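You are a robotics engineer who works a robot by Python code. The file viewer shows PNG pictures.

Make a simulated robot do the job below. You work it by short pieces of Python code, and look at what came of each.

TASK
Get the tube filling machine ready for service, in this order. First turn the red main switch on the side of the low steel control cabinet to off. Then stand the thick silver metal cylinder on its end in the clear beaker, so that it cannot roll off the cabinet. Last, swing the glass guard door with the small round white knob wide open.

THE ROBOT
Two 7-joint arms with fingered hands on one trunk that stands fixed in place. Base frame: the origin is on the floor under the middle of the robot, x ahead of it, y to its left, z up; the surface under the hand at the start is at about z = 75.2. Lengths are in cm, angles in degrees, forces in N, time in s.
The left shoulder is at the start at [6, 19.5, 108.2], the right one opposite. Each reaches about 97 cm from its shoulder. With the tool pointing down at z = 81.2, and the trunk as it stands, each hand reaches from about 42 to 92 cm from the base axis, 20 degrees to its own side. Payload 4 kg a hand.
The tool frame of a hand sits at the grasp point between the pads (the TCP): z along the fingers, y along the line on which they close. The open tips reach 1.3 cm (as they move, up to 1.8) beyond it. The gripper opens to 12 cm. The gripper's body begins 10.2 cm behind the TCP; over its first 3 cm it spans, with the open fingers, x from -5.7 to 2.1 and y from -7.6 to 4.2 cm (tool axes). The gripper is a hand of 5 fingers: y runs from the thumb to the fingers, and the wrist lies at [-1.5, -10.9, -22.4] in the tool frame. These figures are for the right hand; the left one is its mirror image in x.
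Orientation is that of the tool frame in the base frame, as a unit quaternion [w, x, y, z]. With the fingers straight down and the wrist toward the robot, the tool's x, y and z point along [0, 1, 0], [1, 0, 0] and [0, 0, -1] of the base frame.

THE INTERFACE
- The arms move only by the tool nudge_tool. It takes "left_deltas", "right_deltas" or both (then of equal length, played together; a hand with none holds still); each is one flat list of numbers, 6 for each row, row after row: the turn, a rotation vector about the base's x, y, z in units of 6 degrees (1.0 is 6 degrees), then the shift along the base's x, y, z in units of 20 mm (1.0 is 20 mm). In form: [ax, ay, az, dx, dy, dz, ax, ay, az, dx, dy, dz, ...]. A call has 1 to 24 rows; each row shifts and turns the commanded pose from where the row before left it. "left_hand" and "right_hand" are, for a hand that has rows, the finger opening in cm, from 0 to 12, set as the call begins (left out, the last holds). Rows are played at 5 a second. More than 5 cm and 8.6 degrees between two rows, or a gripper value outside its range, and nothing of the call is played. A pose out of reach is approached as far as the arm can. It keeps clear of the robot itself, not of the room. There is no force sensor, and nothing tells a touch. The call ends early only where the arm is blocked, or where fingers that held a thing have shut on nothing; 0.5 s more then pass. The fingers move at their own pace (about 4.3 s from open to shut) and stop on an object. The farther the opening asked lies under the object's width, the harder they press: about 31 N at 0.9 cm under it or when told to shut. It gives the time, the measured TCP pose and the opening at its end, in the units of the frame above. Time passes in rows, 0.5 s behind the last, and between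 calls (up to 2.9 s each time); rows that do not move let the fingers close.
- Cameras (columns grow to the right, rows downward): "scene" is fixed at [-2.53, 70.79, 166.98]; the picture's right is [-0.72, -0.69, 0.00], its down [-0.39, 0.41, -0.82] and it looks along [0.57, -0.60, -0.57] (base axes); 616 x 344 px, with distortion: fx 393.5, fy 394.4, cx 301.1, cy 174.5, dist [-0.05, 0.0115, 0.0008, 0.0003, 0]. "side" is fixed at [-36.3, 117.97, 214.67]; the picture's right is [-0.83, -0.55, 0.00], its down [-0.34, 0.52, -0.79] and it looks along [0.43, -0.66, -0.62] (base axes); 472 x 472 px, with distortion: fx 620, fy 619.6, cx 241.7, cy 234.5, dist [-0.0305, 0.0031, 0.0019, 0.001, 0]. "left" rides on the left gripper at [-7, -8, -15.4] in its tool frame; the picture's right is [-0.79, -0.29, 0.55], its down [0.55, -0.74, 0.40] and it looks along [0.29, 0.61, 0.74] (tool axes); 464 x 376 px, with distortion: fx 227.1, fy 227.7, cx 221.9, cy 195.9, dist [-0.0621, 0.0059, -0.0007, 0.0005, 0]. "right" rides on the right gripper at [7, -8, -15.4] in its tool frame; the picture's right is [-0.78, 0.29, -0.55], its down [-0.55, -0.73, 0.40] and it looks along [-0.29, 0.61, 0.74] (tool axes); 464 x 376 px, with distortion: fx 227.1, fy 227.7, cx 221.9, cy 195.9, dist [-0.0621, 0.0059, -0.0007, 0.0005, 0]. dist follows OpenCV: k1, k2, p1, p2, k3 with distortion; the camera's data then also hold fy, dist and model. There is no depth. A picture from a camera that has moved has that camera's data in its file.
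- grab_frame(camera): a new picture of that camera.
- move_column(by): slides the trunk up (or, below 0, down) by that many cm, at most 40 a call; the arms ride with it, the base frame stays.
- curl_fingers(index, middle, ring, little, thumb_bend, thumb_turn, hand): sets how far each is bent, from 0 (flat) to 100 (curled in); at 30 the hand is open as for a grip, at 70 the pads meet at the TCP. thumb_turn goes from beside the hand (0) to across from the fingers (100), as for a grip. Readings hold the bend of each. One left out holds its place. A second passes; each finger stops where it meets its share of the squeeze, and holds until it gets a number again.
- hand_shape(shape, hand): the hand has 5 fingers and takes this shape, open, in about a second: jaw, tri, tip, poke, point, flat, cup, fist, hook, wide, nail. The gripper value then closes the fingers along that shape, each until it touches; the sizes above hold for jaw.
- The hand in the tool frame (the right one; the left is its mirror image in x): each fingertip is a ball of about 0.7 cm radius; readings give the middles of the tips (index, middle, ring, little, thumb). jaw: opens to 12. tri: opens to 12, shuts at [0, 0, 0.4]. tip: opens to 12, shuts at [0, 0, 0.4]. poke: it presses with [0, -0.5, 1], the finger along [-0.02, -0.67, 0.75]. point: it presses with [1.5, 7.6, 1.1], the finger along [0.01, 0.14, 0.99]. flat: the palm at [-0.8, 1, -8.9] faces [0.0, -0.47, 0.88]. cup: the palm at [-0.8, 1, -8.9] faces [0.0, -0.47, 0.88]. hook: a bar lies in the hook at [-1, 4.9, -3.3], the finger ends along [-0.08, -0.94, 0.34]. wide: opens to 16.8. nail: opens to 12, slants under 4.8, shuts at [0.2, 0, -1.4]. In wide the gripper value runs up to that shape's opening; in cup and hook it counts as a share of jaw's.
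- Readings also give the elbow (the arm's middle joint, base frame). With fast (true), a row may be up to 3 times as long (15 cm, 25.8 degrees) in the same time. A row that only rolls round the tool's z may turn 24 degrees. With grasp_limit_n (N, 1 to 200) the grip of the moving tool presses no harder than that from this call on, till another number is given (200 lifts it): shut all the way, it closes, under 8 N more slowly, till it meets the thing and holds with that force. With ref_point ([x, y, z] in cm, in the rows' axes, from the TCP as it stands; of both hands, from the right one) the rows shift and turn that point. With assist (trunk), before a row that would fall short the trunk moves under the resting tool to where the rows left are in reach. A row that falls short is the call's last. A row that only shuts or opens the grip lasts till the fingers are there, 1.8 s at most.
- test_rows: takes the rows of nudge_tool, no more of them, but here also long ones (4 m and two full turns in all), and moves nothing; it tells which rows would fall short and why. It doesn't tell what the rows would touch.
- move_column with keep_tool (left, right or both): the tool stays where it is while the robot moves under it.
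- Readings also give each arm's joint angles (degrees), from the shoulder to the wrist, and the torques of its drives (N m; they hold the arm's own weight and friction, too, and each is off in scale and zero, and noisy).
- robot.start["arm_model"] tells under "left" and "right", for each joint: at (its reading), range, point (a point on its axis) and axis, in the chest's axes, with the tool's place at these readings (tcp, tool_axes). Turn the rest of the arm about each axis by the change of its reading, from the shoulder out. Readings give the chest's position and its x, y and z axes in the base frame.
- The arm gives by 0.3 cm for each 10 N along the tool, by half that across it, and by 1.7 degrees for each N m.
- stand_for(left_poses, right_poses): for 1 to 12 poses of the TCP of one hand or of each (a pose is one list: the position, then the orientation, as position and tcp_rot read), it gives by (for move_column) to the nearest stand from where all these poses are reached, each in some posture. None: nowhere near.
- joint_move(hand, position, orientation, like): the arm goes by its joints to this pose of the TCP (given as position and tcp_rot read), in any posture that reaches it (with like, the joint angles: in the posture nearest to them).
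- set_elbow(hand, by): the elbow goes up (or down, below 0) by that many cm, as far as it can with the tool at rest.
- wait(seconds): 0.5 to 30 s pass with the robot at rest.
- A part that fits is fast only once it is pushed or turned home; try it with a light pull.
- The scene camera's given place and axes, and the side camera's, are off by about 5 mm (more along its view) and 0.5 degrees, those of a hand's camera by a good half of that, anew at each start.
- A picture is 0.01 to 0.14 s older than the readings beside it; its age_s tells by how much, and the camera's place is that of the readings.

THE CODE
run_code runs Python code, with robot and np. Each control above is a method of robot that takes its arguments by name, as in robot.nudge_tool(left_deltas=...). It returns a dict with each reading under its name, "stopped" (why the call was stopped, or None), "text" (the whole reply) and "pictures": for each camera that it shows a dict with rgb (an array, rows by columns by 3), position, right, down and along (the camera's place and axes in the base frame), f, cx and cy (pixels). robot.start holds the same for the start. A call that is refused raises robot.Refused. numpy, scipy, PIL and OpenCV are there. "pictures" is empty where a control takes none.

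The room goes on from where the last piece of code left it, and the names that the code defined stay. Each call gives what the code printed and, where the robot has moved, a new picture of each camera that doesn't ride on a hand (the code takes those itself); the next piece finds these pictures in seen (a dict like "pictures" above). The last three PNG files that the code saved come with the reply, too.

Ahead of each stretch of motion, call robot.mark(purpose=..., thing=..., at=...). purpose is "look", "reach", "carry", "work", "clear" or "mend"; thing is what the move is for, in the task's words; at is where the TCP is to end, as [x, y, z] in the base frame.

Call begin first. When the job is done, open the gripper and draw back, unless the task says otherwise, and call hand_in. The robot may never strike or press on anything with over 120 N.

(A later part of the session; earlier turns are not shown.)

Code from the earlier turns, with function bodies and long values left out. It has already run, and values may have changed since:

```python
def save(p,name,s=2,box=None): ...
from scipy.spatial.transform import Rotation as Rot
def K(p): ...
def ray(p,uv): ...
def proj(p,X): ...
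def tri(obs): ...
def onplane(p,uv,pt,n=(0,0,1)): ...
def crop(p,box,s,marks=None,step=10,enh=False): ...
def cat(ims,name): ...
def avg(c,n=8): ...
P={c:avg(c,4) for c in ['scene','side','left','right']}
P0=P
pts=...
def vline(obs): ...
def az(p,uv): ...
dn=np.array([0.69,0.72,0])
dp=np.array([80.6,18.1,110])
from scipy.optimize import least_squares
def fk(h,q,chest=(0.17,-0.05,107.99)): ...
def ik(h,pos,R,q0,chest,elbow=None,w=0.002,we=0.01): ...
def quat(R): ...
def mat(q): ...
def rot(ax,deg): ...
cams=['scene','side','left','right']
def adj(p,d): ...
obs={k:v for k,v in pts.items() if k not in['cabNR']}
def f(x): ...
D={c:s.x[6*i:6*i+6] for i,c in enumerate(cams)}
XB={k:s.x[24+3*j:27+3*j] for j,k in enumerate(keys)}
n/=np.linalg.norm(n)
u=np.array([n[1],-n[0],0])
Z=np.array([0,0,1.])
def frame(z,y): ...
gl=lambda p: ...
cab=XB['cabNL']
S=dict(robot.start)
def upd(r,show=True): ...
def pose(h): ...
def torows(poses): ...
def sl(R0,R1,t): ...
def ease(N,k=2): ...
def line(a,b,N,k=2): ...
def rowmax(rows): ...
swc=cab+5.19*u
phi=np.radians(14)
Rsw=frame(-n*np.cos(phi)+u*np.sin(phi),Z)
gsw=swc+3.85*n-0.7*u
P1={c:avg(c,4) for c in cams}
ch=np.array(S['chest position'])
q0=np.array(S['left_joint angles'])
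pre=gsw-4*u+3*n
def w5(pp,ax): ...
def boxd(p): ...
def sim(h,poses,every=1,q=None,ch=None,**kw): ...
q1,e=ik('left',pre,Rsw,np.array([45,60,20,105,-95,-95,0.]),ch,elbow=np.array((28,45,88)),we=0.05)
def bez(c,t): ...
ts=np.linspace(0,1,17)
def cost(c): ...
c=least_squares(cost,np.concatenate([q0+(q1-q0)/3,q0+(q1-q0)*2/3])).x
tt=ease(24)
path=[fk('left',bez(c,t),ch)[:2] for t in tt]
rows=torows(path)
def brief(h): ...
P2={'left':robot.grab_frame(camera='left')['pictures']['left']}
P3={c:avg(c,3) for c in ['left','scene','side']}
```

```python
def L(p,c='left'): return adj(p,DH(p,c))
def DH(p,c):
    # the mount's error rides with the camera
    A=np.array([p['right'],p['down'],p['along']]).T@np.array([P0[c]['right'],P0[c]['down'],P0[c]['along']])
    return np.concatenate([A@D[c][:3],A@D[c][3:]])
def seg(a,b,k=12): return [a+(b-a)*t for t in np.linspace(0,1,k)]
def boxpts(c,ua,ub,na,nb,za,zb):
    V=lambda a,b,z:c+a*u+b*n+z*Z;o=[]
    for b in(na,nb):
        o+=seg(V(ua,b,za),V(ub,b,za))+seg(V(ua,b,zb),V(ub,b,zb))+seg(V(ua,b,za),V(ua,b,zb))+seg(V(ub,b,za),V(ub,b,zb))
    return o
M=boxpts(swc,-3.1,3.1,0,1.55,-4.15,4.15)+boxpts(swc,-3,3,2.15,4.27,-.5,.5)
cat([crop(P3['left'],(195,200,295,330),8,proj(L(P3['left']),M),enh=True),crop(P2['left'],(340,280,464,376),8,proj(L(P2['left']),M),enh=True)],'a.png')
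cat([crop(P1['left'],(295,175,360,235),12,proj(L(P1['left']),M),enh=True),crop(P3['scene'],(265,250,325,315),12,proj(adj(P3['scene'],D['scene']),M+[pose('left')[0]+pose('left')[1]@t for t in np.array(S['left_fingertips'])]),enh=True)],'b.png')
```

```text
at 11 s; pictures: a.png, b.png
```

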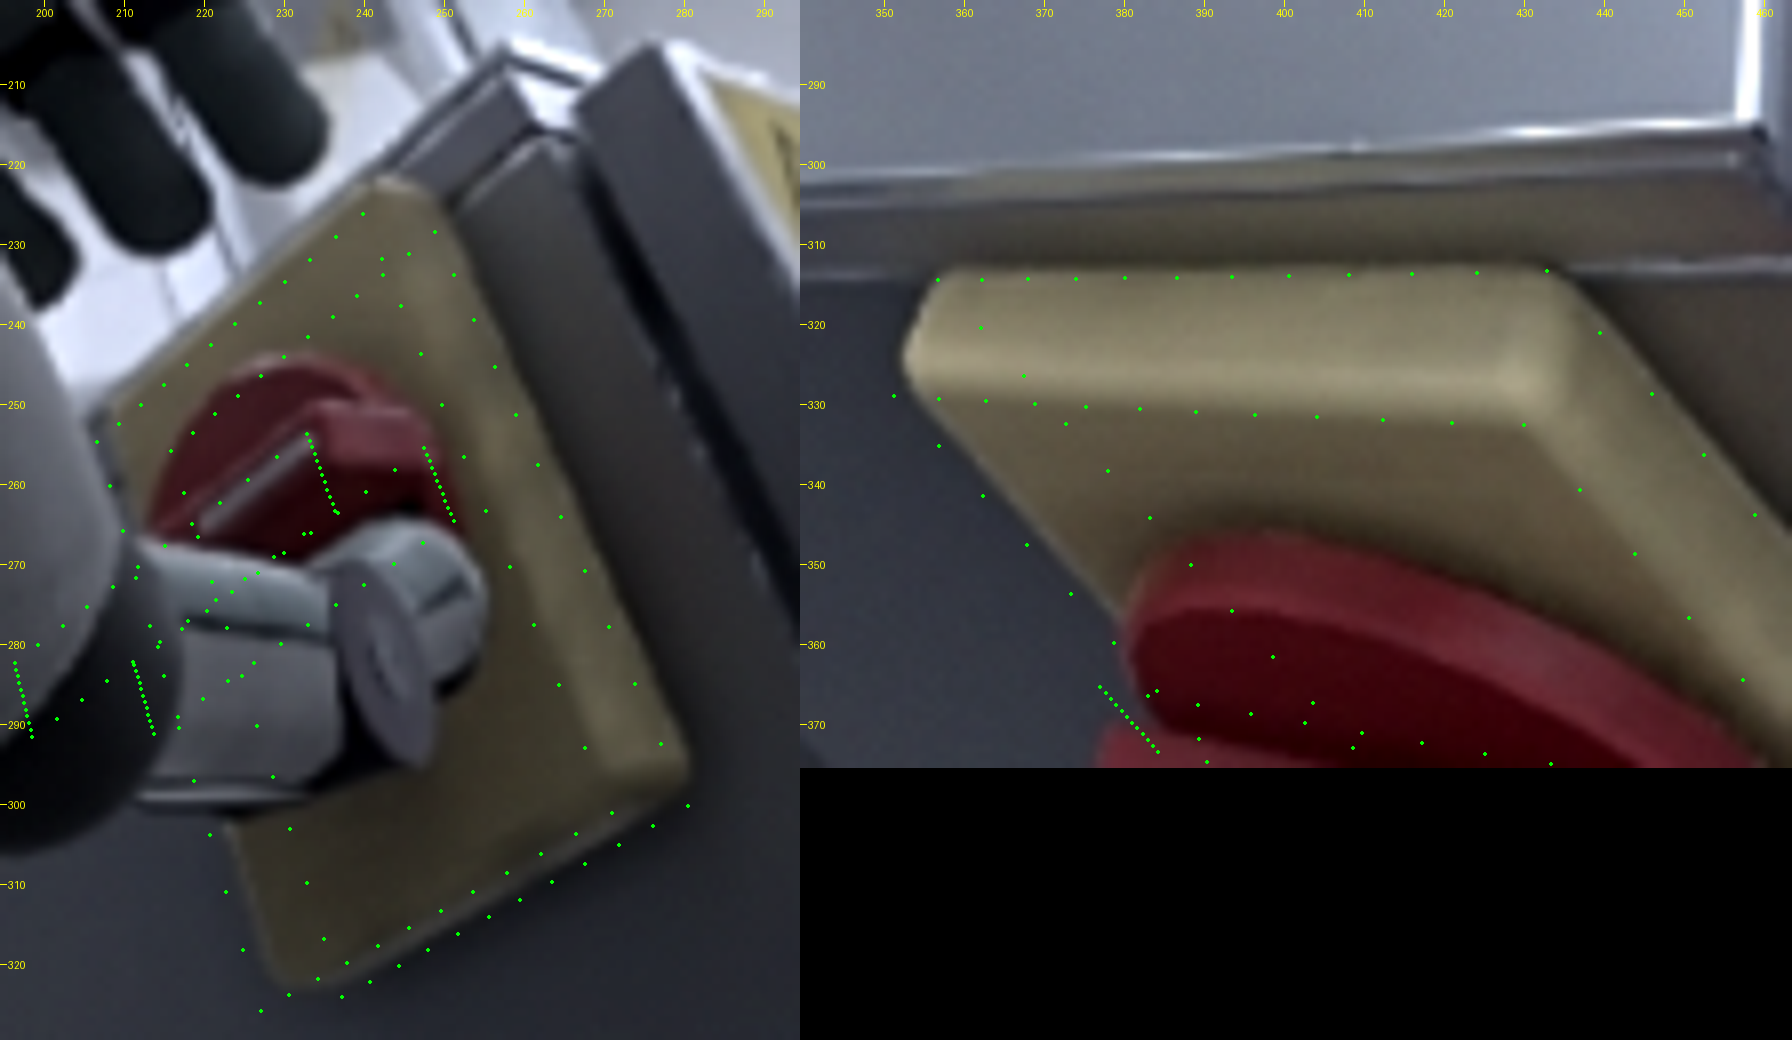

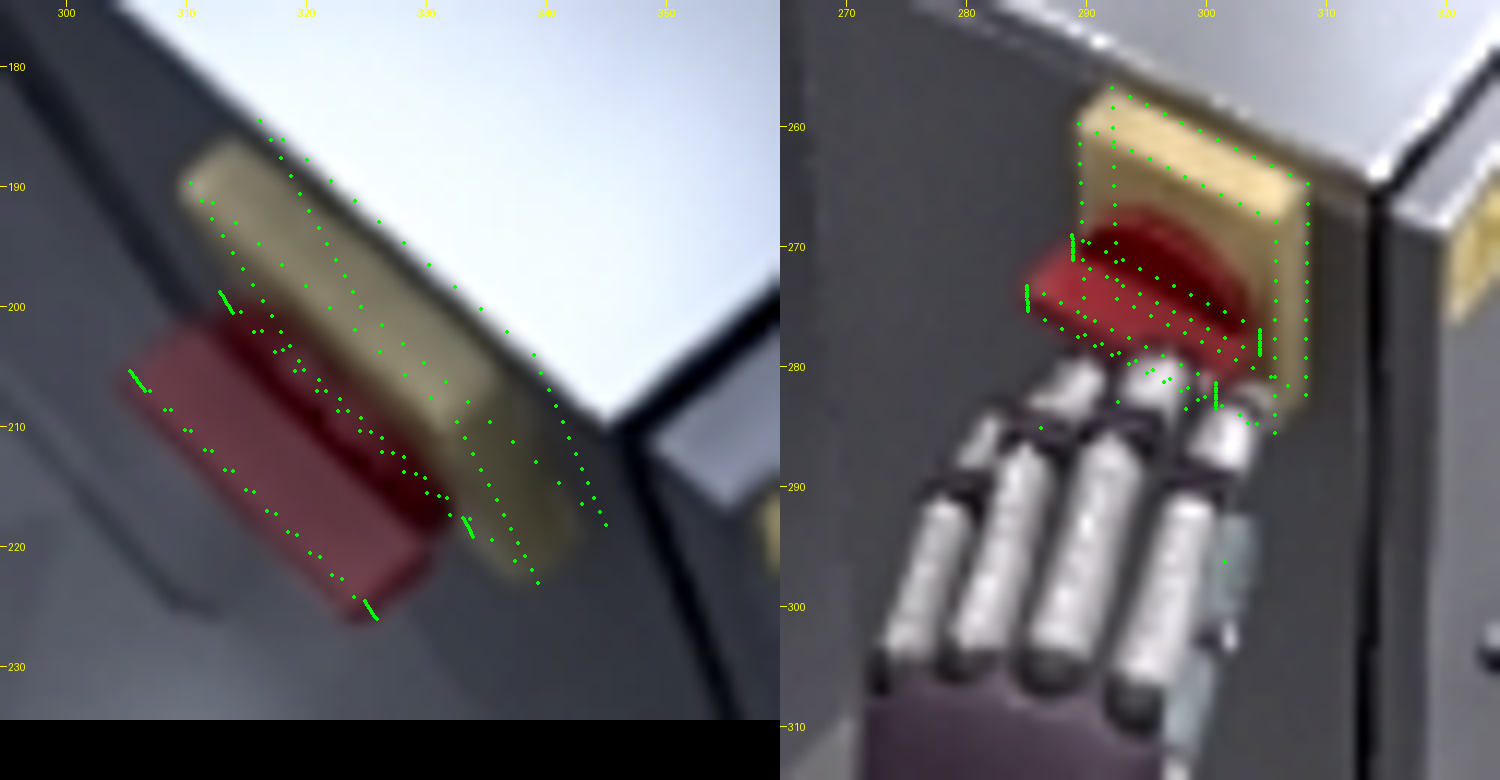

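```python
PL3=pose('left');T3=np.array(S['left_fingertips'])
def swp(x,name):
    c=x[:3];a,hw,hh,pt,bl,bt,b0,b1=x[3:11]
    nn=rot(Z,a)@n;uu=rot(Z,a)@u
    if name=='cab':return x[11:14]
    k,o,t,s=name
    sg=1 if s=='F' else -1;tg=1 if t=='T' else -1
    if k=='p': return c+sg*hw*uu+(0 if o=='o' else -pt)*nn+tg*hh*Z
    return c+sg*bl*uu+(b1 if o=='o' else b0)*nn+(tg*bt+x[14])*Z
O=[(P3['left'],'left',{'poTN':(241.5,221),'poBN':(271.5,298.3),'piBN':(281.5,297),'poBF':(229,324.5),'boTN':(233,249.3),'boBN':(236,257),'biTN':(246,250.3),'biBN':(249,258),'cab':(257.5,204.5)}),
(P2['left'],'left',{'poTF':(351.5,324.3),'poTN':(431,328),'piTF':(357,312.6),'piTN':(434.5,312.5),'cab':(459,294.5),'biTF':(385,370.8)}),
(P1['left'],'left',{'poTF':(309.2,189.6),'poTN':(331.3,211),'boTF':(304,205.8),'boTN':(323.8,225.5),'biTN':(329.8,220.3),'biTF':(310.8,200.8),'cab':(345.3,210.3)})]
for c_ in cams:
    O.append((P0[c_],c_,{a:pts[b][c_] for a,b in[('poTF','plateTF'),('poTN','plateTN'),('boTF','hF'),('boTN','hN'),('cab','cabNL')] if c_ in pts[b]}))
keys2=['cabFL','knobface','knobroot','panelTL','cylnear','rim']
def cam(p,c,d):
    A=np.array([p['right'],p['down'],p['along']]).T@np.array([P0[c]['right'],P0[c]['down'],P0[c]['along']])
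    return adj(p,np.concatenate([A@d[:3],A@d[3:]]))
def f2(x):
    r=[];DD={c:x[6*i:6*i+6] for i,c in enumerate(cams)}
    for i,c in enumerate(cams):
        s=1 if i<2 else .55
        r+=list(DD[c][:3]/(.35*s))+list(DD[c][3:]/(.4*s))
    y=x[24:39]
    for p,c,o in O:
        pc=cam(p,c,DD[c])
        for k,uv in o.items(): r+=list((proj(pc,swp(y,k))[0]-uv)/(1.5 if p is P2['left'] else .7 if p is P3['left'] else .45))
    for j,k in enumerate(keys2):
        Y=x[39+3*j:42+3*j]
        for c,uv in obs[k].items(): r+=list((proj(adj(P0[c],DD[c]),Y)[0]-uv)/(0.9 if k in('cylnear','rim','panelTL') else 0.45))
        if k.startswith('cab'): r.append((Y[2]-75.2)/0.1)
    r.append((y[13]-75.2)/.1);r.append(y[3]/1);r.append(y[14]/.3)
    pc=cam(P3['left'],'left',DD['left'])
    for i,uv in[(0,(228.5,215.8)),(1,(213.8,224.5))]: r+=list((proj(pc,PL3[0]+PL3[1]@T3[i])[0]-uv)/1.0)
    return np.array(r)
x0=np.concatenate([D[c_] for c_ in cams]+[swc+1.55*n,[0,3.1,4.15,1.5,3,.5,.8,2.7],cab,[0]]+[XB[k] for k in keys2])
s=least_squares(f2,x0);print(s.cost,len(s.fun),s.fun[-4:]);print(s.x[:24].reshape(4,6));print(s.x[24:39]);print(s.x[39:].reshape(-1,3))
D={c_:s.x[6*i:6*i+6] for i,c_ in enumerate(cams)};SW=s.x[24:39]
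print(swc+1.55*n)
```

```text
50.64486517811059 162 [-0.63 -0.39 -0.05  0.8 ]
[[ 0.2  -0.21  0.03 -0.04  0.34  0.23]
 [ 0.05 -0.14 -0.09  0.02 -0.01  0.09]
 [ 0.25  0.08 -0.37 -0.29  0.15  0.11]
 [ 0.13  0.32 -0.01 -0.28  0.04  0.17]]
[57.57 10.23 69.64 -0.63  3.12  4.32  1.36  3.02  0.41  1.07  2.77 52.75  7.8  75.13  0.05]
[[ 71.61  11.14  75.21]
 [ 78.09  15.78 110.13]
 [ 80.36  18.26 110.39]
 [ 87.09  11.37  65.65]
 [ 59.57  -4.96  76.76]
 [ 63.38 -25.37  84.81]]
[57.95  9.94 69.7 ]
at 11 s; pictures: none, as the robot has not moved
```

```python
n=rot(Z,SW[3])@n;u=rot(Z,SW[3])@u;cab=SW[11:14].copy()
swa=SW[:3].copy();swa[2]=69.68
gsw=swa+2.6*n-0.4*u
Rsw=frame(-n*np.cos(phi)+u*np.sin(phi),Z)
p0,R0=pose('left')
path=line((p0,R0),(gsw,Rsw),6)
turn=[(swa+rot(n,90*t)@(gsw-swa),rot(n,90*t)@Rsw) for t in ease(14)]
print(robot.test_rows(left_deltas=torows(path)+torows(turn))['text'])
sim('left',path+turn,3)
robot.mark(purpose='reach',thing='red main switch',at=[float(v) for v in gsw])
upd(robot.nudge_tool(left_deltas=torows(path),left_hand=2.5),False);brief('left');print(gsw)
err=gsw-pose('left')[0]
if S['stopped'] is None and np.linalg.norm(err)<0.5:
    upd(robot.nudge_tool(left_deltas=[0,0,0]+[float(v) for v in err/2]+[0.]*18,left_hand=0,grasp_limit_n=25),False);brief('left')
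P4=avg('left',3);crop(P4,(170,170,350,330),6,enh=True).save('a.png')
```

```text
every row is in reach
left fingertips at the last pose, as now bent (base frame): [[60.0, 12.6, 70.7], [59.9, 13.0, 69.0], [59.9, 13.9, 67.6], [59.9, 15.7, 66.5], [54.5, 11.9, 70.1]]
0 [52.2 14.3 69.4] [  47.   54.   16.  122. -105.  -98.    1.] 0.0 el [28. 46. 90.] wr [44. 35. 59.] glass [17. 13. 19. 18.] box [3.8 2.7 3.3]
3 [54.5 13.5 69.6] [  44.   55.   17.  118. -103.  -97.    3.] 0.0 el [29. 45. 89.] wr [47. 35. 59.] glass [16. 12. 18. 17.] box [2.8 1.1 2.3]
6 [56.7 12.7 69.7] [  42.   57.   18.  114. -101.  -96.    5.] 0.0 el [30. 44. 89.] wr [49. 34. 59.] glass [16. 10. 17. 16.] box [ 2.5 -0.1  2.4]
9 [56.7 12.7 69.7] [ 43.  55.  18. 118. -96. -93.  10.] 0.0 el [30. 44. 90.] wr [48. 34. 59.] glass [16. 12. 18. 15.] box [ 2.4 -0.1  2.4]
12 [56.8 12.7 69.9] [ 42.  48.  20. 127. -83. -84.  24.] 0.0 el [28. 44. 94.] wr [44. 33. 62.] glass [18. 14. 21. 13.] box [ 1.5 -0.1  1.9]
15 [56.9 12.7 70. ] [ 41.  40.  21. 133. -70. -73.  41.] 0.0 el [26. 43. 98.] wr [42. 33. 67.] glass [20. 16. 22. 12.] box [ 2.4 -0.1  1.7]
18 [57.  12.8 70.1] [ 39.  32.  22. 136. -63. -58.  61.] 0.0 el [ 24.  41. 102.] wr [42. 33. 71.] glass [23. 16. 23. 12.] box [ 3.4 -0.1  3.1]
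21 [57.1 12.8 70.1] [ 38.  28.  23. 135. -63. -47.  78.] 0.0 el [ 23.  40. 104.] wr [43. 33. 74.] glass [24. 16. 22. 13.] box [ 3.5 -0.1  3.5]
t 12.1 stopped None pos [56.84, 12.69, 69.83] rot [0.693, 0.692, 0.146, 0.144] w 2.46 q [42.4, 56.2, 18.3, 114.6, -100.7, -95.7, 5.3] el [29.64, 44.31, 88.86] chest [0.18, 0.08, 80.1]
  tips [[-0.56, 1.91, 0.51], [1.13, 2.01, 0.47], [2.69, 1.97, 0.01], [4.24, 2.32, -1.55], [0.03, -1.96, 0.41]] bend [62.0, 61.0, 62.0, 62.0, 62.0, 100.0] tq [-6.29, -19.9, 8.32, -2.25, -0.31, -0.92, -0.12]
[56.73 12.72 69.68]
t 13.5 stopped None pos [56.76, 12.75, 69.83] rot [0.691, 0.692, 0.145, 0.148] w 0.3 q [42.5, 56.3, 18.2, 114.5, -101.0, -95.7, 4.7] el [29.64, 44.31, 88.86] chest [0.17, 0.08, 80.09]
  tips [[-0.64, 0.73, 0.42], [1.0, 0.82, 0.47], [2.77, 0.58, 0.06], [4.26, 0.56, -1.54], [0.0, -1.07, 0.36]] bend [70.0, 69.0, 70.0, 71.0, 68.0, 100.0] tq [-6.07, -18.96, 7.73, -2.09, -0.57, -0.84, 0.09]
at 14 s; pictures: scene, side, a.png
```

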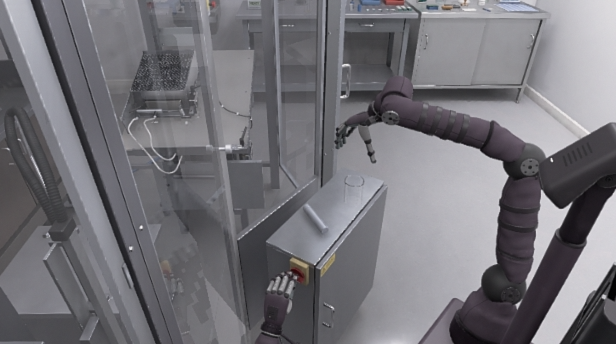

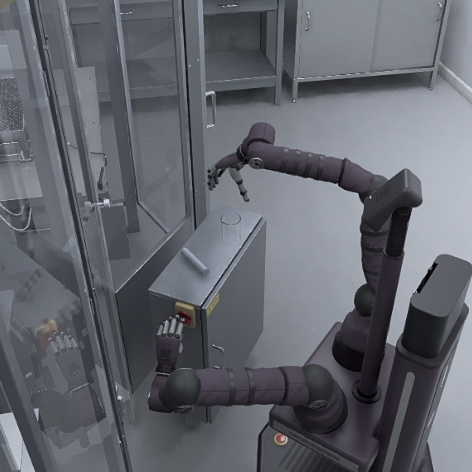

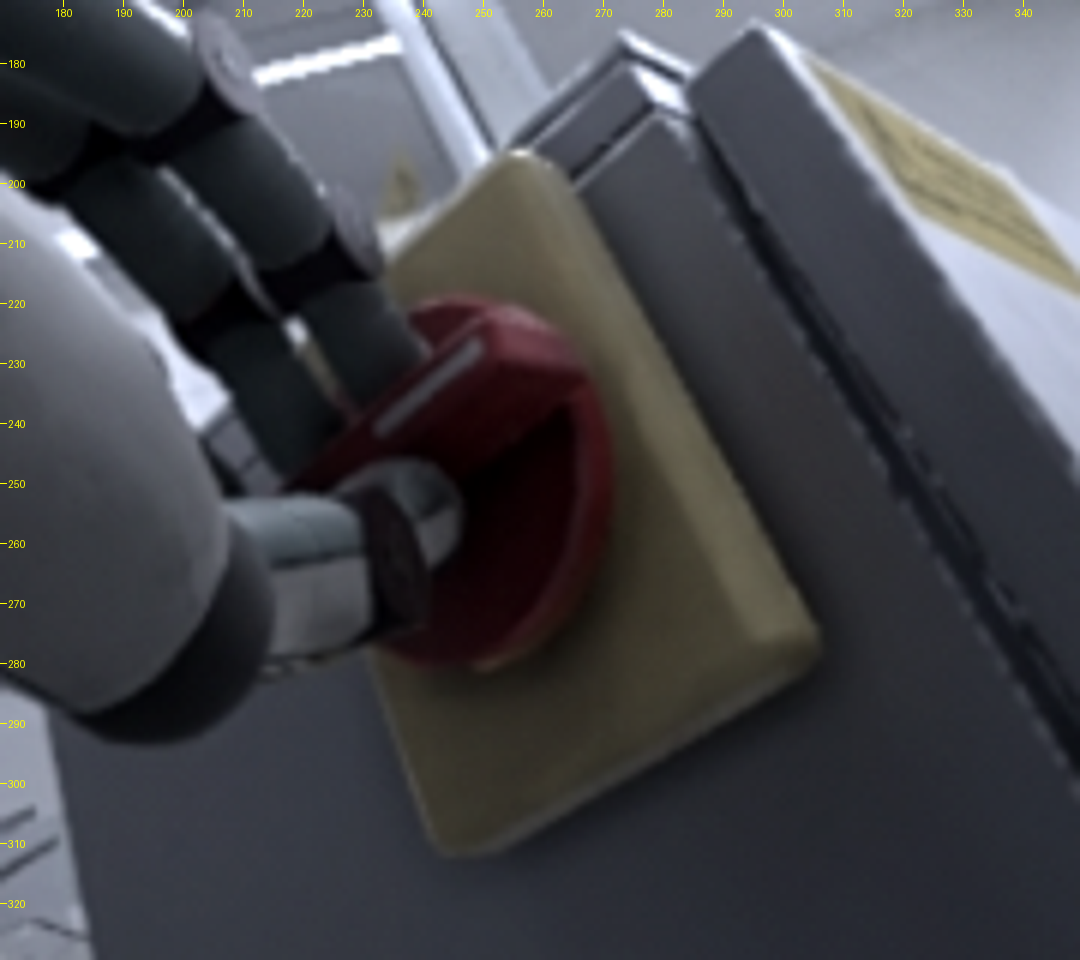

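```python
gs=np.array(S['left_position']);
def swpose(a): return (swa+rot(n,a)@(gs-swa),rot(n,a)@Rsw)
robot.mark(purpose='work',thing='red main switch',at=[float(v) for v in swpose(90)[0]])
upd(robot.nudge_tool(left_deltas=torows([swpose(a) for a in[0,3,8,14,20]])),False);brief('left')
def bar(a):
    c=swa;R=rot(n,a)
    return [c+R@(p-c) for p in boxpts(swa,-3.02,3.02,1.07,2.77,-.41,.41)]
P5=avg('left',3);cat([crop(P5,(170,170,350,330),5,proj(L(P5),bar(20)),enh=True),crop(P5,(170,170,350,330),5,proj(L(P5),bar(0)),enh=True)],'a.png')
```

```text
t 14.8 stopped None pos [56.77, 12.72, 69.91] rot [0.678, 0.685, 0.264, 0.026] w 0.03 q [42.6, 51.0, 18.8, 122.9, -89.0, -89.0, 17.1] el [28.55, 44.15, 91.72] chest [0.13, 0.08, 80.1]
  tips [[-0.63, 0.7, 0.43], [1.14, 0.73, 0.5], [2.83, 0.68, 0.06], [4.26, 0.56, -1.54], [0.0, -1.07, 0.36]] bend [70.0, 69.0, 70.0, 71.0, 68.0, 100.0] tq [-5.68, -18.51, 7.05, -2.41, 0.12, 0.07, -0.05]
at 15 s; pictures: scene, side, a.png
```

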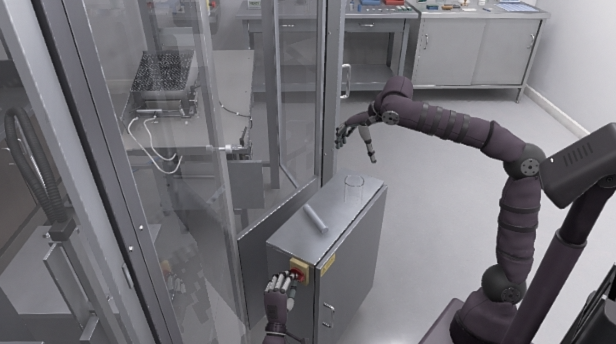

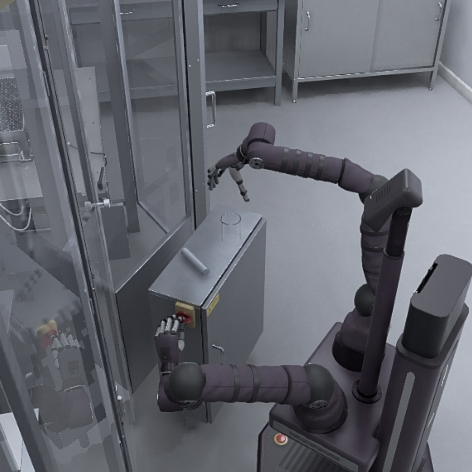

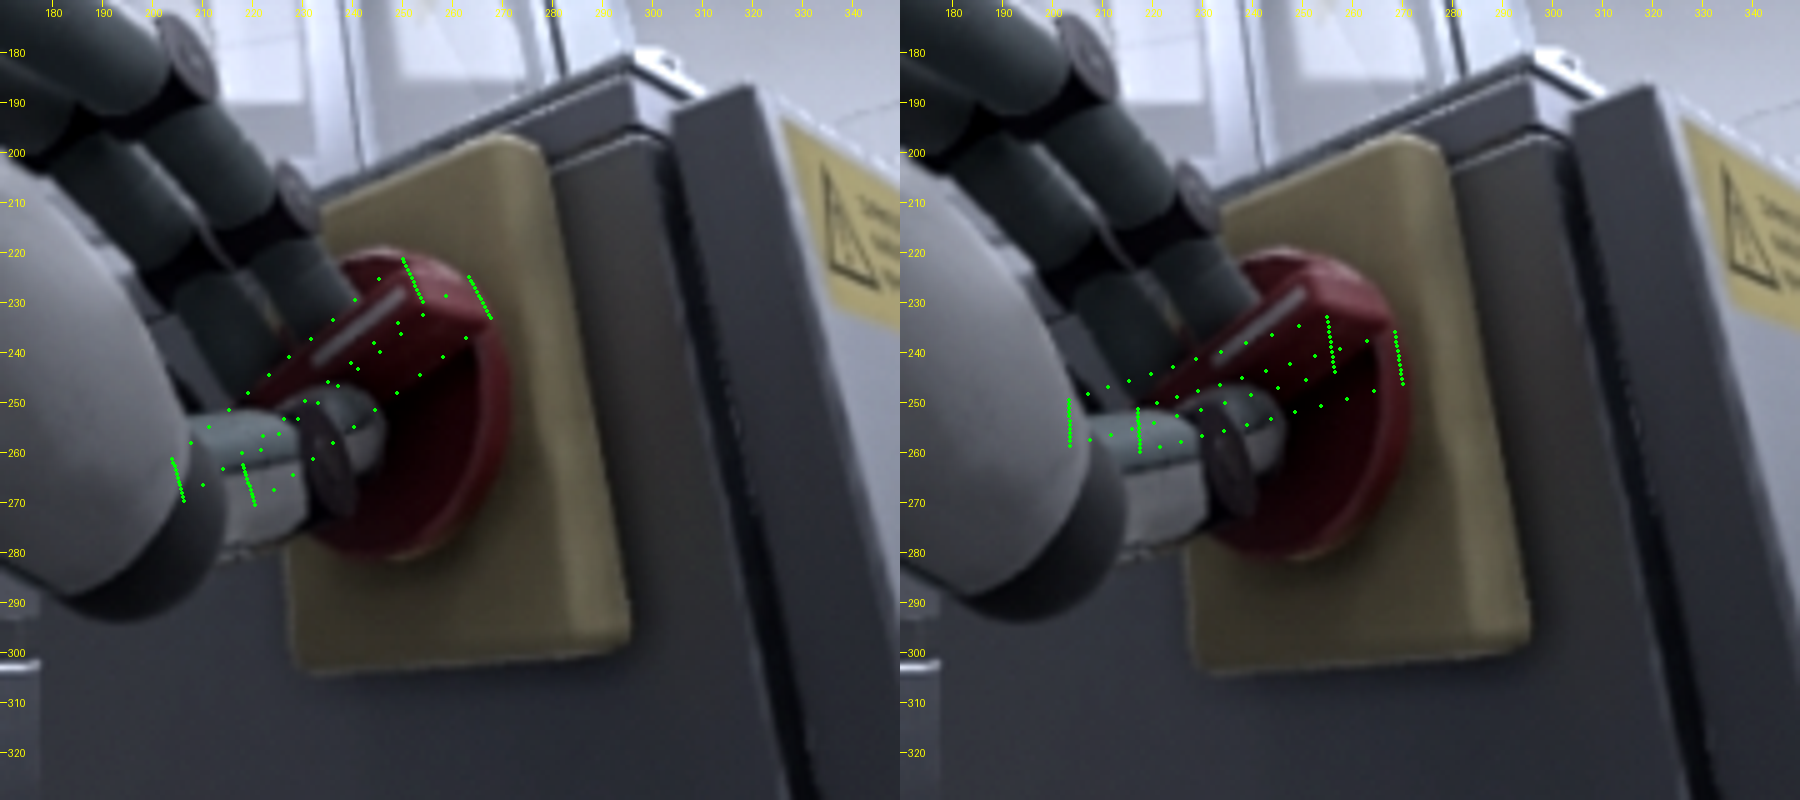

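```python
r=upd(robot.nudge_tool(left_deltas=torows([swpose(20+72*t) for t in ease(12)])),False);brief('left')
P6=avg('left',3);sc=avg('scene',3);sd=avg('side',3)
cat([crop(P6,(170,170,350,330),5,proj(L(P6),bar(90)),enh=True),crop(sc,(265,245,325,305),8),crop(sd,(150,285,210,345),8)],'a.png')
```

```text
t 17.9 stopped None pos [57.29, 12.87, 69.96] rot [0.464, 0.499, 0.609, -0.406] w 0.04 q [37.3, 27.9, 22.2, 134.9, -64.2, -46.3, 80.2] el [22.28, 39.58, 104.08] chest [0.13, 0.08, 80.1]
  tips [[-0.41, 0.67, 0.39], [1.2, 0.75, 0.46], [2.65, 0.7, -0.06], [4.26, 0.56, -1.54], [0.14, -1.13, 0.51]] bend [70.0, 69.0, 70.0, 71.0, 68.0, 100.0] tq [-5.47, -14.73, 6.21, -4.25, -0.23, -0.43, -0.1]
at 18 s; pictures: scene, side, a.png
```

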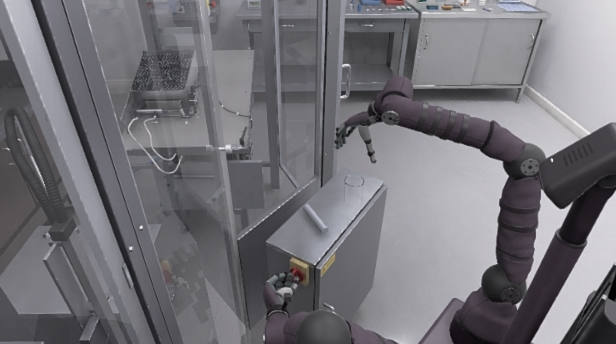

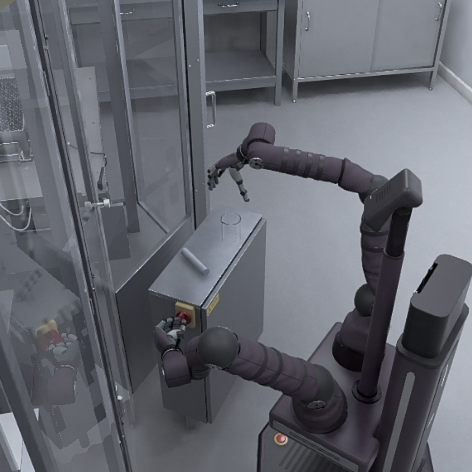

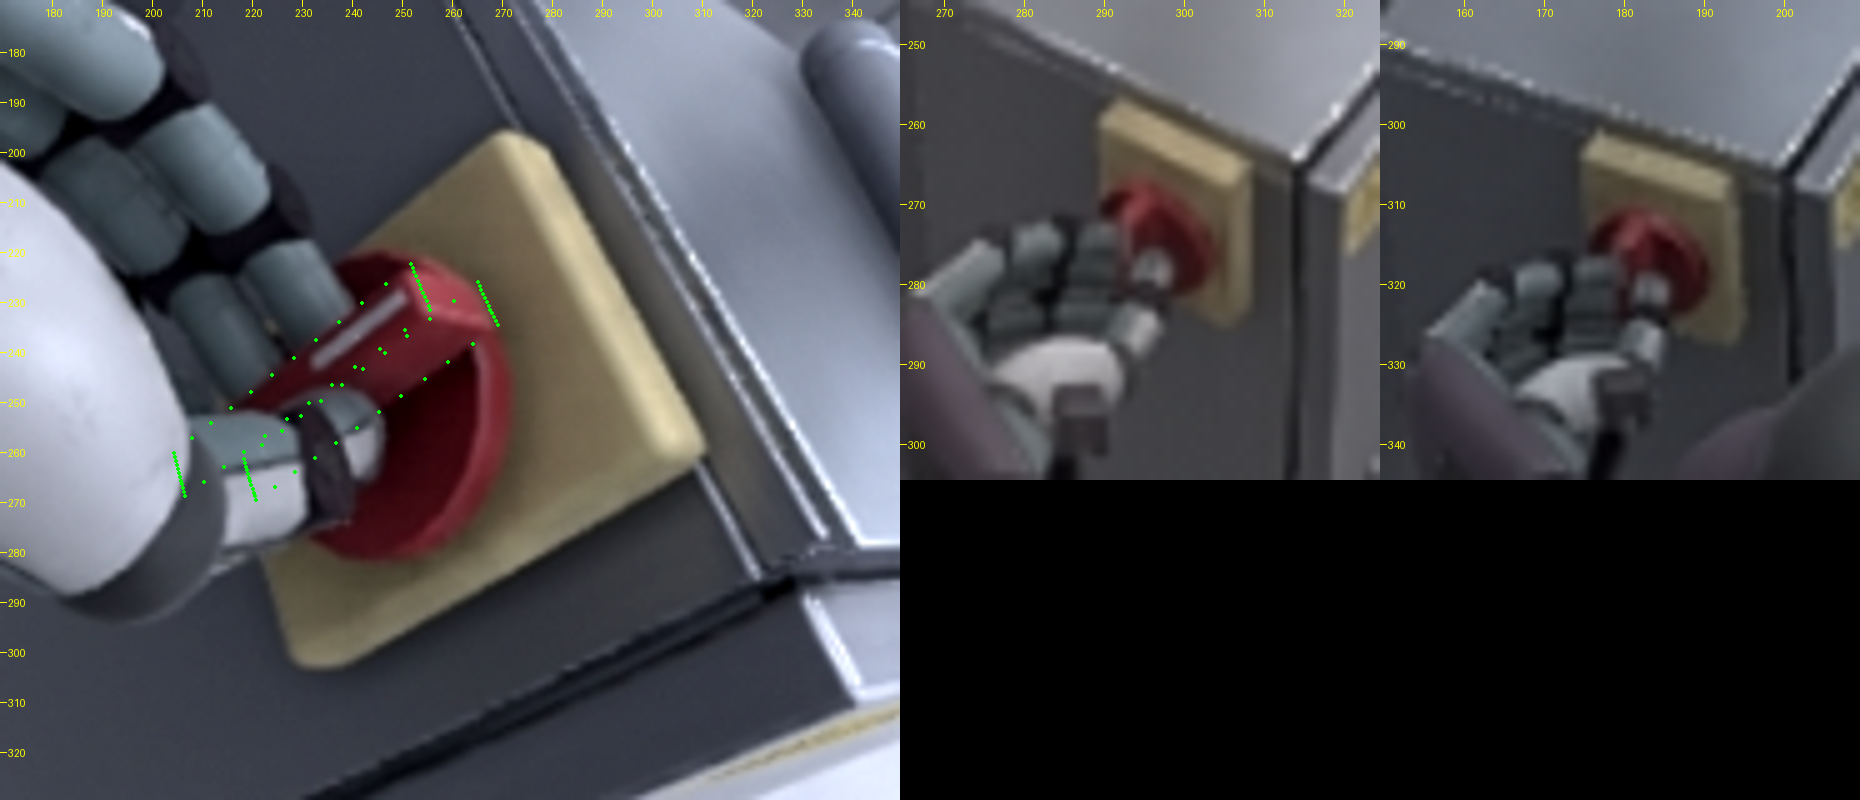

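```python
cat([crop(P1['left'],(100,325,190,376),10,enh=True),crop(P0['left'],(190,320,250,376),10,enh=True)],'a.png')
cat([crop(P['side'],(100,370,140,450),10,enh=True),crop(P['side'],(30,20,70,100),10,enh=True),crop(P1['left'],(120,0,180,60),12,enh=True)],'b.png')
save(P6,'c.png',2.5)
```

```text
at 18 s; pictures: a.png, b.png, c.png
```

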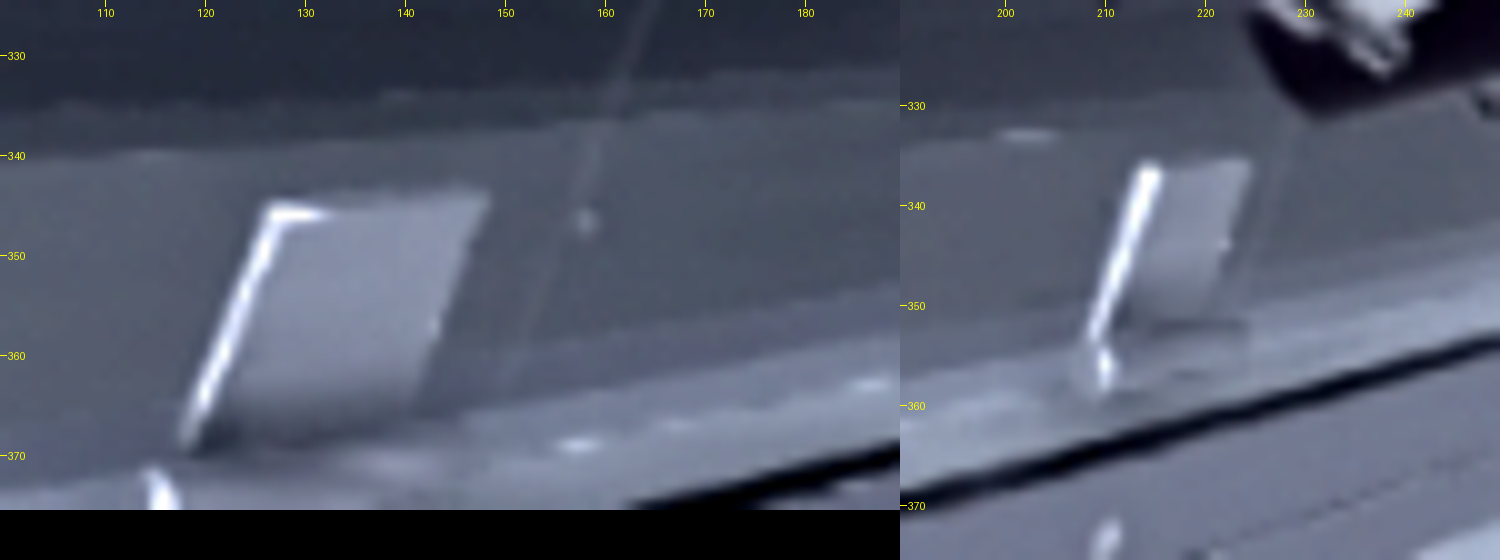

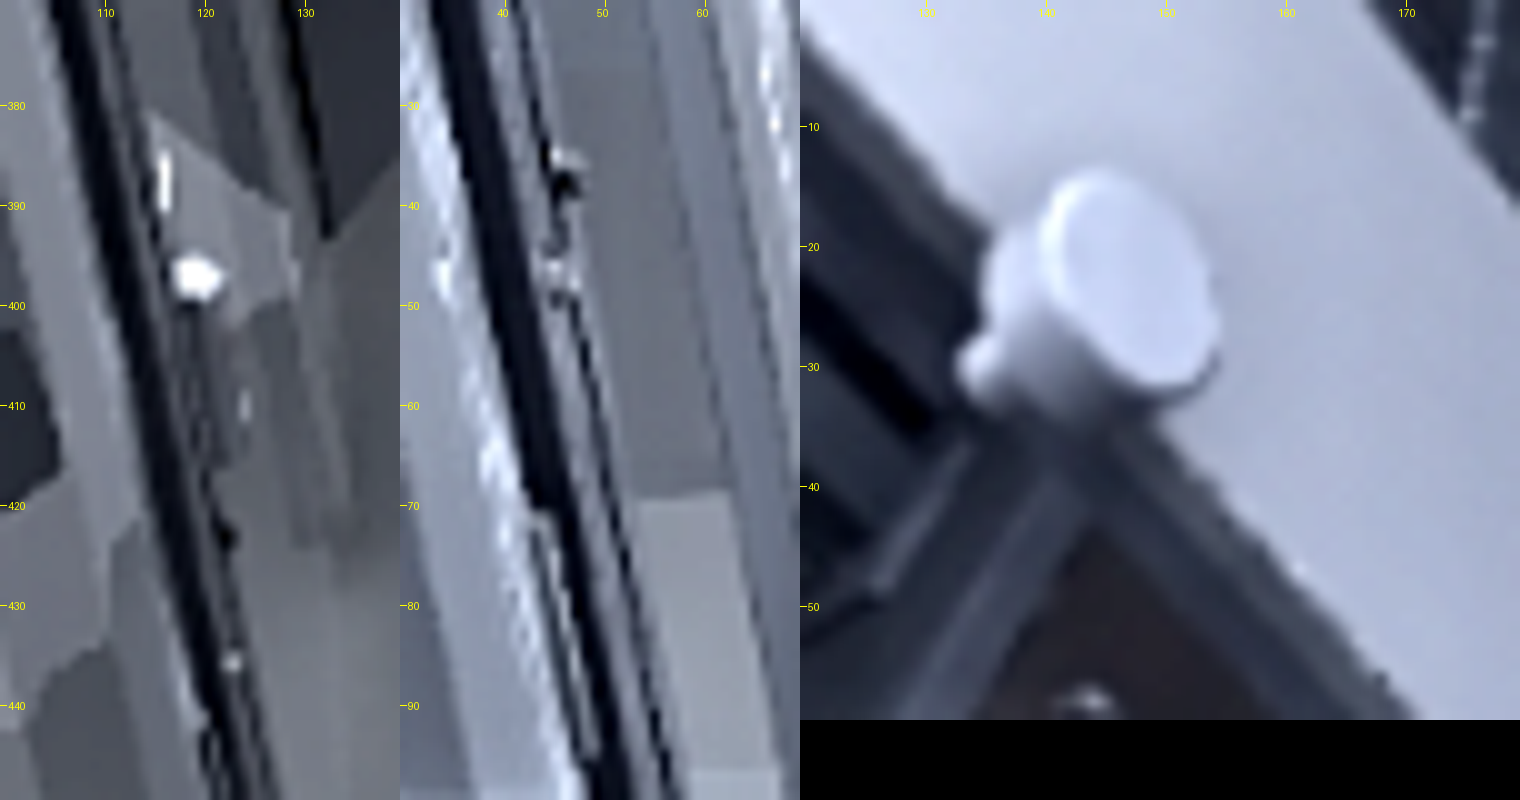

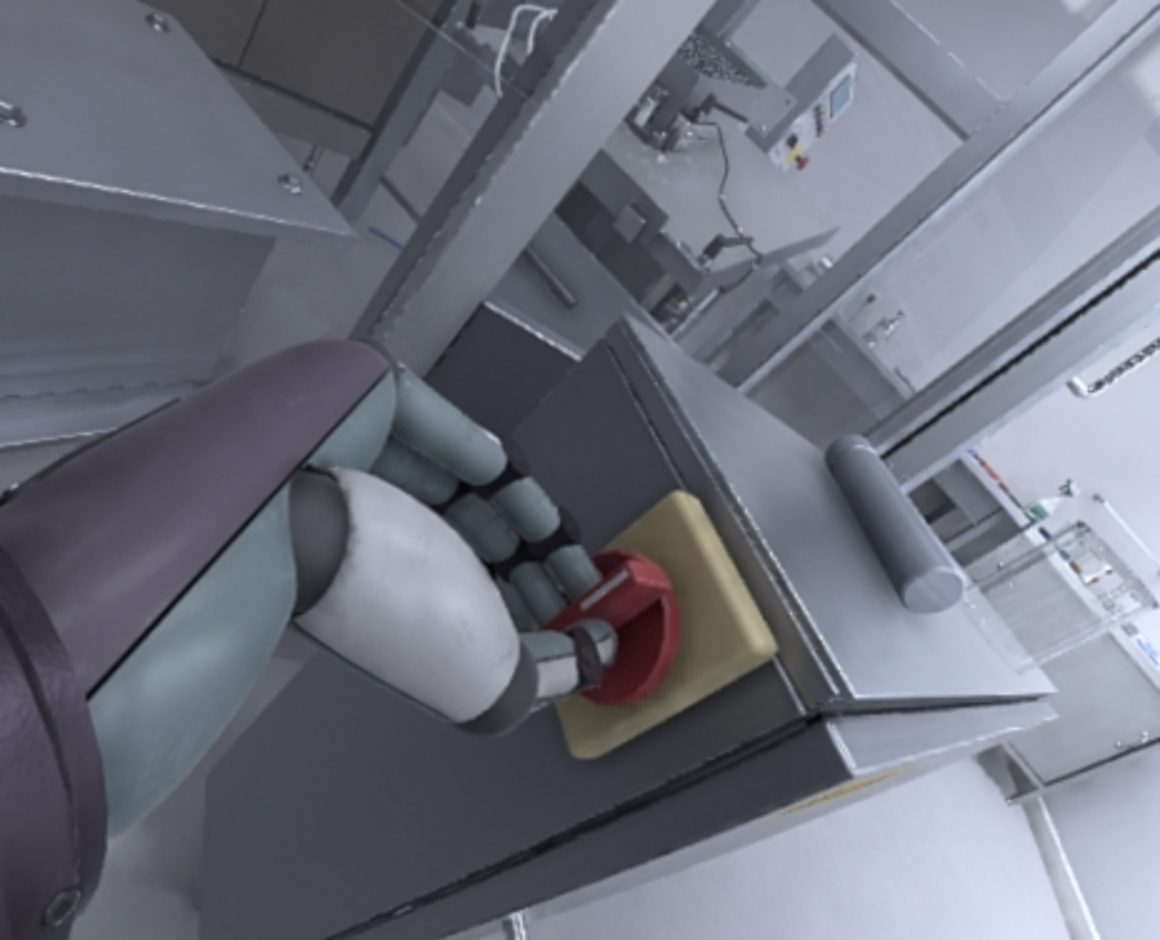

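```python
def A(p,c): return cam(p,c,D[c])
C0={c:A(P0[c],c) for c in cams};C1={c:A(P1[c],c) for c in cams}
print('barrel top',tri([(C0['side'],(119,397)),(C0['left'],(208.7,356.3)),(C1['left'],(115.7,375))]))
print('leaf top',tri([(C0['left'],(214.3,335.8)),(C1['left'],(126.5,345))]))
print('leaf bot',tri([(C0['left'],(224.8,335.3)),(C1['left'],(148.5,343.5))]))
print('knob face',tri([(C0[c],uv) for c,uv in pts['knobface'].items()]+[(C1['left'],(146.8,22.5))]))
print('knob root',tri([(C0[c],uv) for c,uv in pts['knobroot'].items()]+[(C1['left'],(134.7,30.7))]))
print('knob back', onplane(C0['scene'],(225,147.8),110.2),onplane(C0['scene'],(230.7,148),110.2),onplane(C0['scene'],(218.5,148),110.2))
for uv in [(165,325),(150.5,362)]: print(onplane(C1['left'],uv,dp,dn))
C6=A(P6,'left')
for uv in [(160,0),(210,38)]: print(onplane(C6,uv,dp,dn))
kf=np.array([78.1,15.8,110.15])
for uv in [(34,76),(50.3,79),(43,83.3),(41,72)]: print('knob rim',onplane(C0['right'],uv,kf,dn)-kf)
for uv in [(144,13.3),(154.3,27),(149,32),(139.5,20)]: print('knob rim',onplane(C1['left'],uv,kf,dn)-kf)
print('post edge',onplane(C0['right'],(51,60),dp,dn),onplane(C0['right'],(101,60),dp,dn))
```

```text
barrel top (array([42.33, 54.92, 87.91]), [array([-0.2, -0. ]), array([ 0.1, -0.3]), array([-0.1,  0.6])])
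leaf top (array([46.33, 51.88, 87.56]), [array([-0. , -0.1]), array([-0. ,  0.1])])
leaf bot (array([46.15, 51.7 , 82.66]), [array([-0. , -0.3]), array([-0. ,  0.4])])
knob face (array([ 78.08,  15.81, 110.13]), [array([-0.2,  0.2]), array([-0. , -0.2]), array([-0. ,  0.2]), array([-0.2,  0. ]), array([ 0.3, -0.5])])
knob root (array([ 80.43,  18.26, 110.29]), [array([-0.1,  0. ]), array([-0. ,  0.3]), array([0.1, 0.4]), array([0.4, 0.2]), array([-0.6, -1.1])])
knob back [ 79.28  16.83 110.2 ] [ 78.    15.79 110.2 ] [ 80.55  18.16 110.2 ]
[48.62 48.75 80.52]
[43.35 53.79 80.83]
[73.32 25.08 78.69]
[80.2  18.48 78.67]
knob rim [-0.85  0.82  0.17]
knob rim [ 0.87 -0.83 -0.1 ]
knob rim [ 0.06 -0.05 -1.28]
knob rim [-0.1   0.1   1.21]
knob rim [ 0.43 -0.42  0.91]
knob rim [ 0.3  -0.29 -1.2 ]
knob rim [-0.72  0.69 -0.93]
knob rim [-0.61  0.59  0.93]
post edge [ 81.69  17.06 111.22] [ 87.62  11.37 113.03]
at 18 s; pictures: none, as the robot has not moved
```

```python
H=np.array([42.33,54.92,110.17]);dn=np.array([np.cos(np.radians(45.5)),np.sin(np.radians(45.5)),0]);dr=np.array([dn[1],-dn[0],0])
dp=np.array([80.5,18.25,110.17]);kf=np.array([78.08,15.81,110.17]);kc=kf+0.9*dn
def doord(p,th):
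    v=rot(Z,th)@(p-H);r=v@dr;o=v@dn-0.6
    return np.linalg.norm([max(0,-r,r-55.5),o,max(0,79-p[2])])
def knobgrip(rho,beta):
    R=rot(Z,-beta)@rot(dn,rho)@frame(dn,Z)
    return kc-R@np.array([0.15,0,0.45]),R
def doorpose(g,th): Rz=rot(Z,-th);return H+Rz@(g[0]-H),Rz@g[1]
def armclear(q,ch,th):
    p,R,pp,ax=fk('left',q,ch);w=w5(pp,ax)
    ua=min(doord(x,th) for x in seg(pp[1],pp[3]));fa=min(doord(x,th) for x in seg(pp[3],w))
    ms=min(np.linalg.norm((x-[-3.5,0,0])[:2]) for x in seg(pp[3],w)+[pp[5],p+R@[-7,-8,-15.4]])
    return np.round([ua,fa,ms])
qc=np.array(S['left_joint angles'])
for dz in[-42]:
  ch=np.array([0.15,0,108.1+dz])
  for rho,beta in[(0,15),(30,15),(60,10),(90,0)]:
    g=knobgrip(rho,beta);print('---',dz,rho,beta,g[1][:,1])
    pc,Rc=pose('left');pc=pc+[-3,5,dz+28]
    q=qc.copy()
    for p,R in line((pc,Rc),g,16): q,e=ik('left',p,R,q,ch)
    for th in range(0,91,5):
        p,R=doorpose(g,th);q,e=ik('left',p,R,q,ch)
        if th%10==0:print(th,q.round(0),round(e,2),'el',fk('left',q,ch)[2][3].round(0),'wr',fk('left',q,ch)[2][5].round(0),armclear(q,ch,th))
```

```text
--- -42 0 15 [0. 0. 1.]
0 [-11.  33.  32.  62.  22. -66. -86.] 0.0 el [27. 23. 94.] wr [58.  6. 99.] [34. 28. 38.]
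10 [-11.  21.  35.  81.  26. -68. -80.] 0.0 el [21. 26. 98.] wr [50.  4. 99.] [35. 28. 35.]
20 [-10.   9.  38.  96.  31. -66. -73.] 0.0 el [ 14.  28. 100.] wr [41.  3. 99.] [38. 28. 31.]
30 [-12.  -4.  39. 109.  37. -61. -65.] 0.0 el [  6.  29. 100.] wr [32.  5. 99.] [42. 28. 26.]
40 [-16. -19.  37. 118.  41. -51. -58.] 0.0 el [-3. 31. 98.] wr [23.  7. 99.] [42. 28. 20.]
50 [-24. -35.  33. 125.  46. -38. -54.] 0.0 el [-11.  35.  93.] wr [15. 11. 99.] [36. 28. 17.]
60 [-28. -51.  29. 128.  54. -20. -54.] 0.0 el [-17.  38.  86.] wr [ 8. 17. 99.] [30. 28. 15.]
70 [-25. -68.  23. 127.  56.   5. -48.] 0.0 el [-23.  36.  78.] wr [ 2. 23. 99.] [23. 28. 13.]
80 [-25. -78.  15. 123.  52.  25. -38.] 0.0 el [-25.  36.  72.] wr [-3. 31. 99.] [17. 28. 20.]
90 [-29. -82.   7. 115.  48.  41. -30.] 0.0 el [-24.  38.  68.] wr [-7. 39. 99.] [13. 28. 29.]
--- -42 30 15 [ 0.25 -0.43  0.87]
0 [  -4.   26.   37.   68.   27.  -46. -113.] 0.0 el [24. 27. 96.] wr [ 56.  11. 101.] [34. 26. 38.]
10 [  -2.   15.   40.   84.   28.  -45. -103.] 0.0 el [18. 28. 98.] wr [ 48.   9. 101.] [36. 27. 35.]
20 [ -1.   2.  42.  98.  29. -42. -92.] 0.0 el [ 10.  29. 100.] wr [ 40.   9. 101.] [41. 27. 31.]
30 [ -4. -11.  39. 110.  26. -36. -77.] 0.0 el [  2.  30. 100.] wr [ 32.  10. 101.] [46. 28. 25.]
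40 [-15. -24.  32. 120.  21. -29. -63.] 0.0 el [-6. 32. 97.] wr [ 24.  12. 101.] [42. 27. 22.]
50 [-28. -37.  25. 127.  17. -20. -55.] 0.0 el [-11.  37.  92.] wr [ 17.  16. 101.] [36. 27. 20.]
60 [-40. -50.  20. 130.  17.  -8. -51.] 0.0 el [-13.  42.  85.] wr [ 11.  21. 101.] [30. 27. 19.]
70 [-50. -61.  17. 129.  18.   7. -48.] 0.0 el [-14.  46.  78.] wr [  5.  27. 101.] [23. 27. 18.]
80 [-56. -70.  16. 124.  19.  22. -44.] 0.0 el [-12.  49.  72.] wr [  1.  34. 101.] [17. 27. 23.]
90 [-62. -76.  14. 116.  21.  36. -39.] 0.0 el [-10.  51.  68.] wr [ -2.  42. 101.] [13. 27. 31.]
--- -42 60 10 [ 0.5  -0.71  0.5 ]
0 [116. -62.  80.  72. -19. -17.   4.] 0.0 el [23.  1. 91.] wr [ 54.  11. 106.] [52. 23. 26.]
10 [ 98. -59.  77.  90. -23. -27.   1.] 0.0 el [14. -1. 94.] wr [ 47.  10. 106.] [52. 24. 17.]
20 [ 80. -54.  72. 104. -30. -35.   1.] 0.0 el [ 5.  0. 96.] wr [ 39.  10. 106.] [50. 24.  8.]
30 [ 62. -52.  62. 116. -39. -41.   4.] 0.0 el [-4.  4. 96.] wr [ 31.  11. 106.] [47. 24.  4.]
40 [ 45. -53.  49. 125. -51. -47.  11.] 0.0 el [-11.   8.  95.] wr [ 24.  14. 106.] [42. 23.  9.]
50 [ 31. -57.  35. 132. -64. -56.  21.] 0.0 el [-17.  12.  92.] wr [ 17.  18. 106.] [36. 22. 13.]
60 [ 22. -62.  21. 135. -77. -67.  31.] 0.0 el [-21.  15.  89.] wr [ 11.  23. 106.] [30. 21. 18.]
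70 [ 14. -65.   7. 133. -89. -79.  40.] 0.0 el [-23.  18.  86.] wr [  6.  29. 106.] [23. 21. 22.]
80 [  7. -66.  -4. 129. -97. -90.  48.] 0.0 el [-25.  22.  84.] wr [  2.  36. 106.] [17. 20. 26.]
90 [  -0.  -65.  -14.  121. -101. -101.   57.] 0.0 el [-25.  27.  83.] wr [ -1.  43. 106.] [12. 20. 33.]
--- -42 90 0 [ 0.71 -0.7   0.  ]
0 [ -57.   41.  -78.   53. -163.  -20.   95.] 0.0 el [22. 12. 97.] wr [ 55.   8. 112.] [46. 21. 28.]
10 [ -80.   30.  -83.   74. -163.  -11.   83.] 0.0 el [ 13.  14. 100.] wr [ 47.   6. 112.] [49. 21. 21.]
20 [-110.   22.  -99.   90. -163.   -8.   75.] 0.0 el [  5.  18. 102.] wr [ 38.   6. 112.] [49. 22. 20.]
30 [-128.   41. -120.  109.  -88.  -20.   13.] 0.0 el [-5. 11. 99.] wr [ 30.   8. 112.] [47. 24. 11.]
40 [-128.   59. -136.  117.  -83.  -50.   18.] 0.0 el [-10.   4.  94.] wr [ 22.  11. 112.] [42. 24.  5.]
50 [-128.   68. -146.  123.  -80.  -70.   19.] 2.44 el [-12.   1.  90.] wr [ 16.  13. 111.] [36. 22.  4.]
60 [-128.   71. -146.  129.  -69.  -82.   13.] 10.26 el [-12.  -1.  89.] wr [ 16.  15. 108.] [30. 15.  4.]
70 [-128.   72. -146.  138.  -58.  -98.    8.] 17.49 el [-12.  -1.  88.] wr [ 16.  18. 103.] [22.  7.  4.]
80 [-128.   72. -146.  143.  -49. -114.    8.] 23.83 el [-12.  -1.  88.] wr [16. 20. 99.] [13.  0.  4.]
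90 [-128.   78. -146.  146.  -33. -114.   19.] 30.88 el [-13.  -3.  85.] wr [13. 19. 97.] [8. 6. 3.]
at 18 s; pictures: none, as the robot has not moved
```

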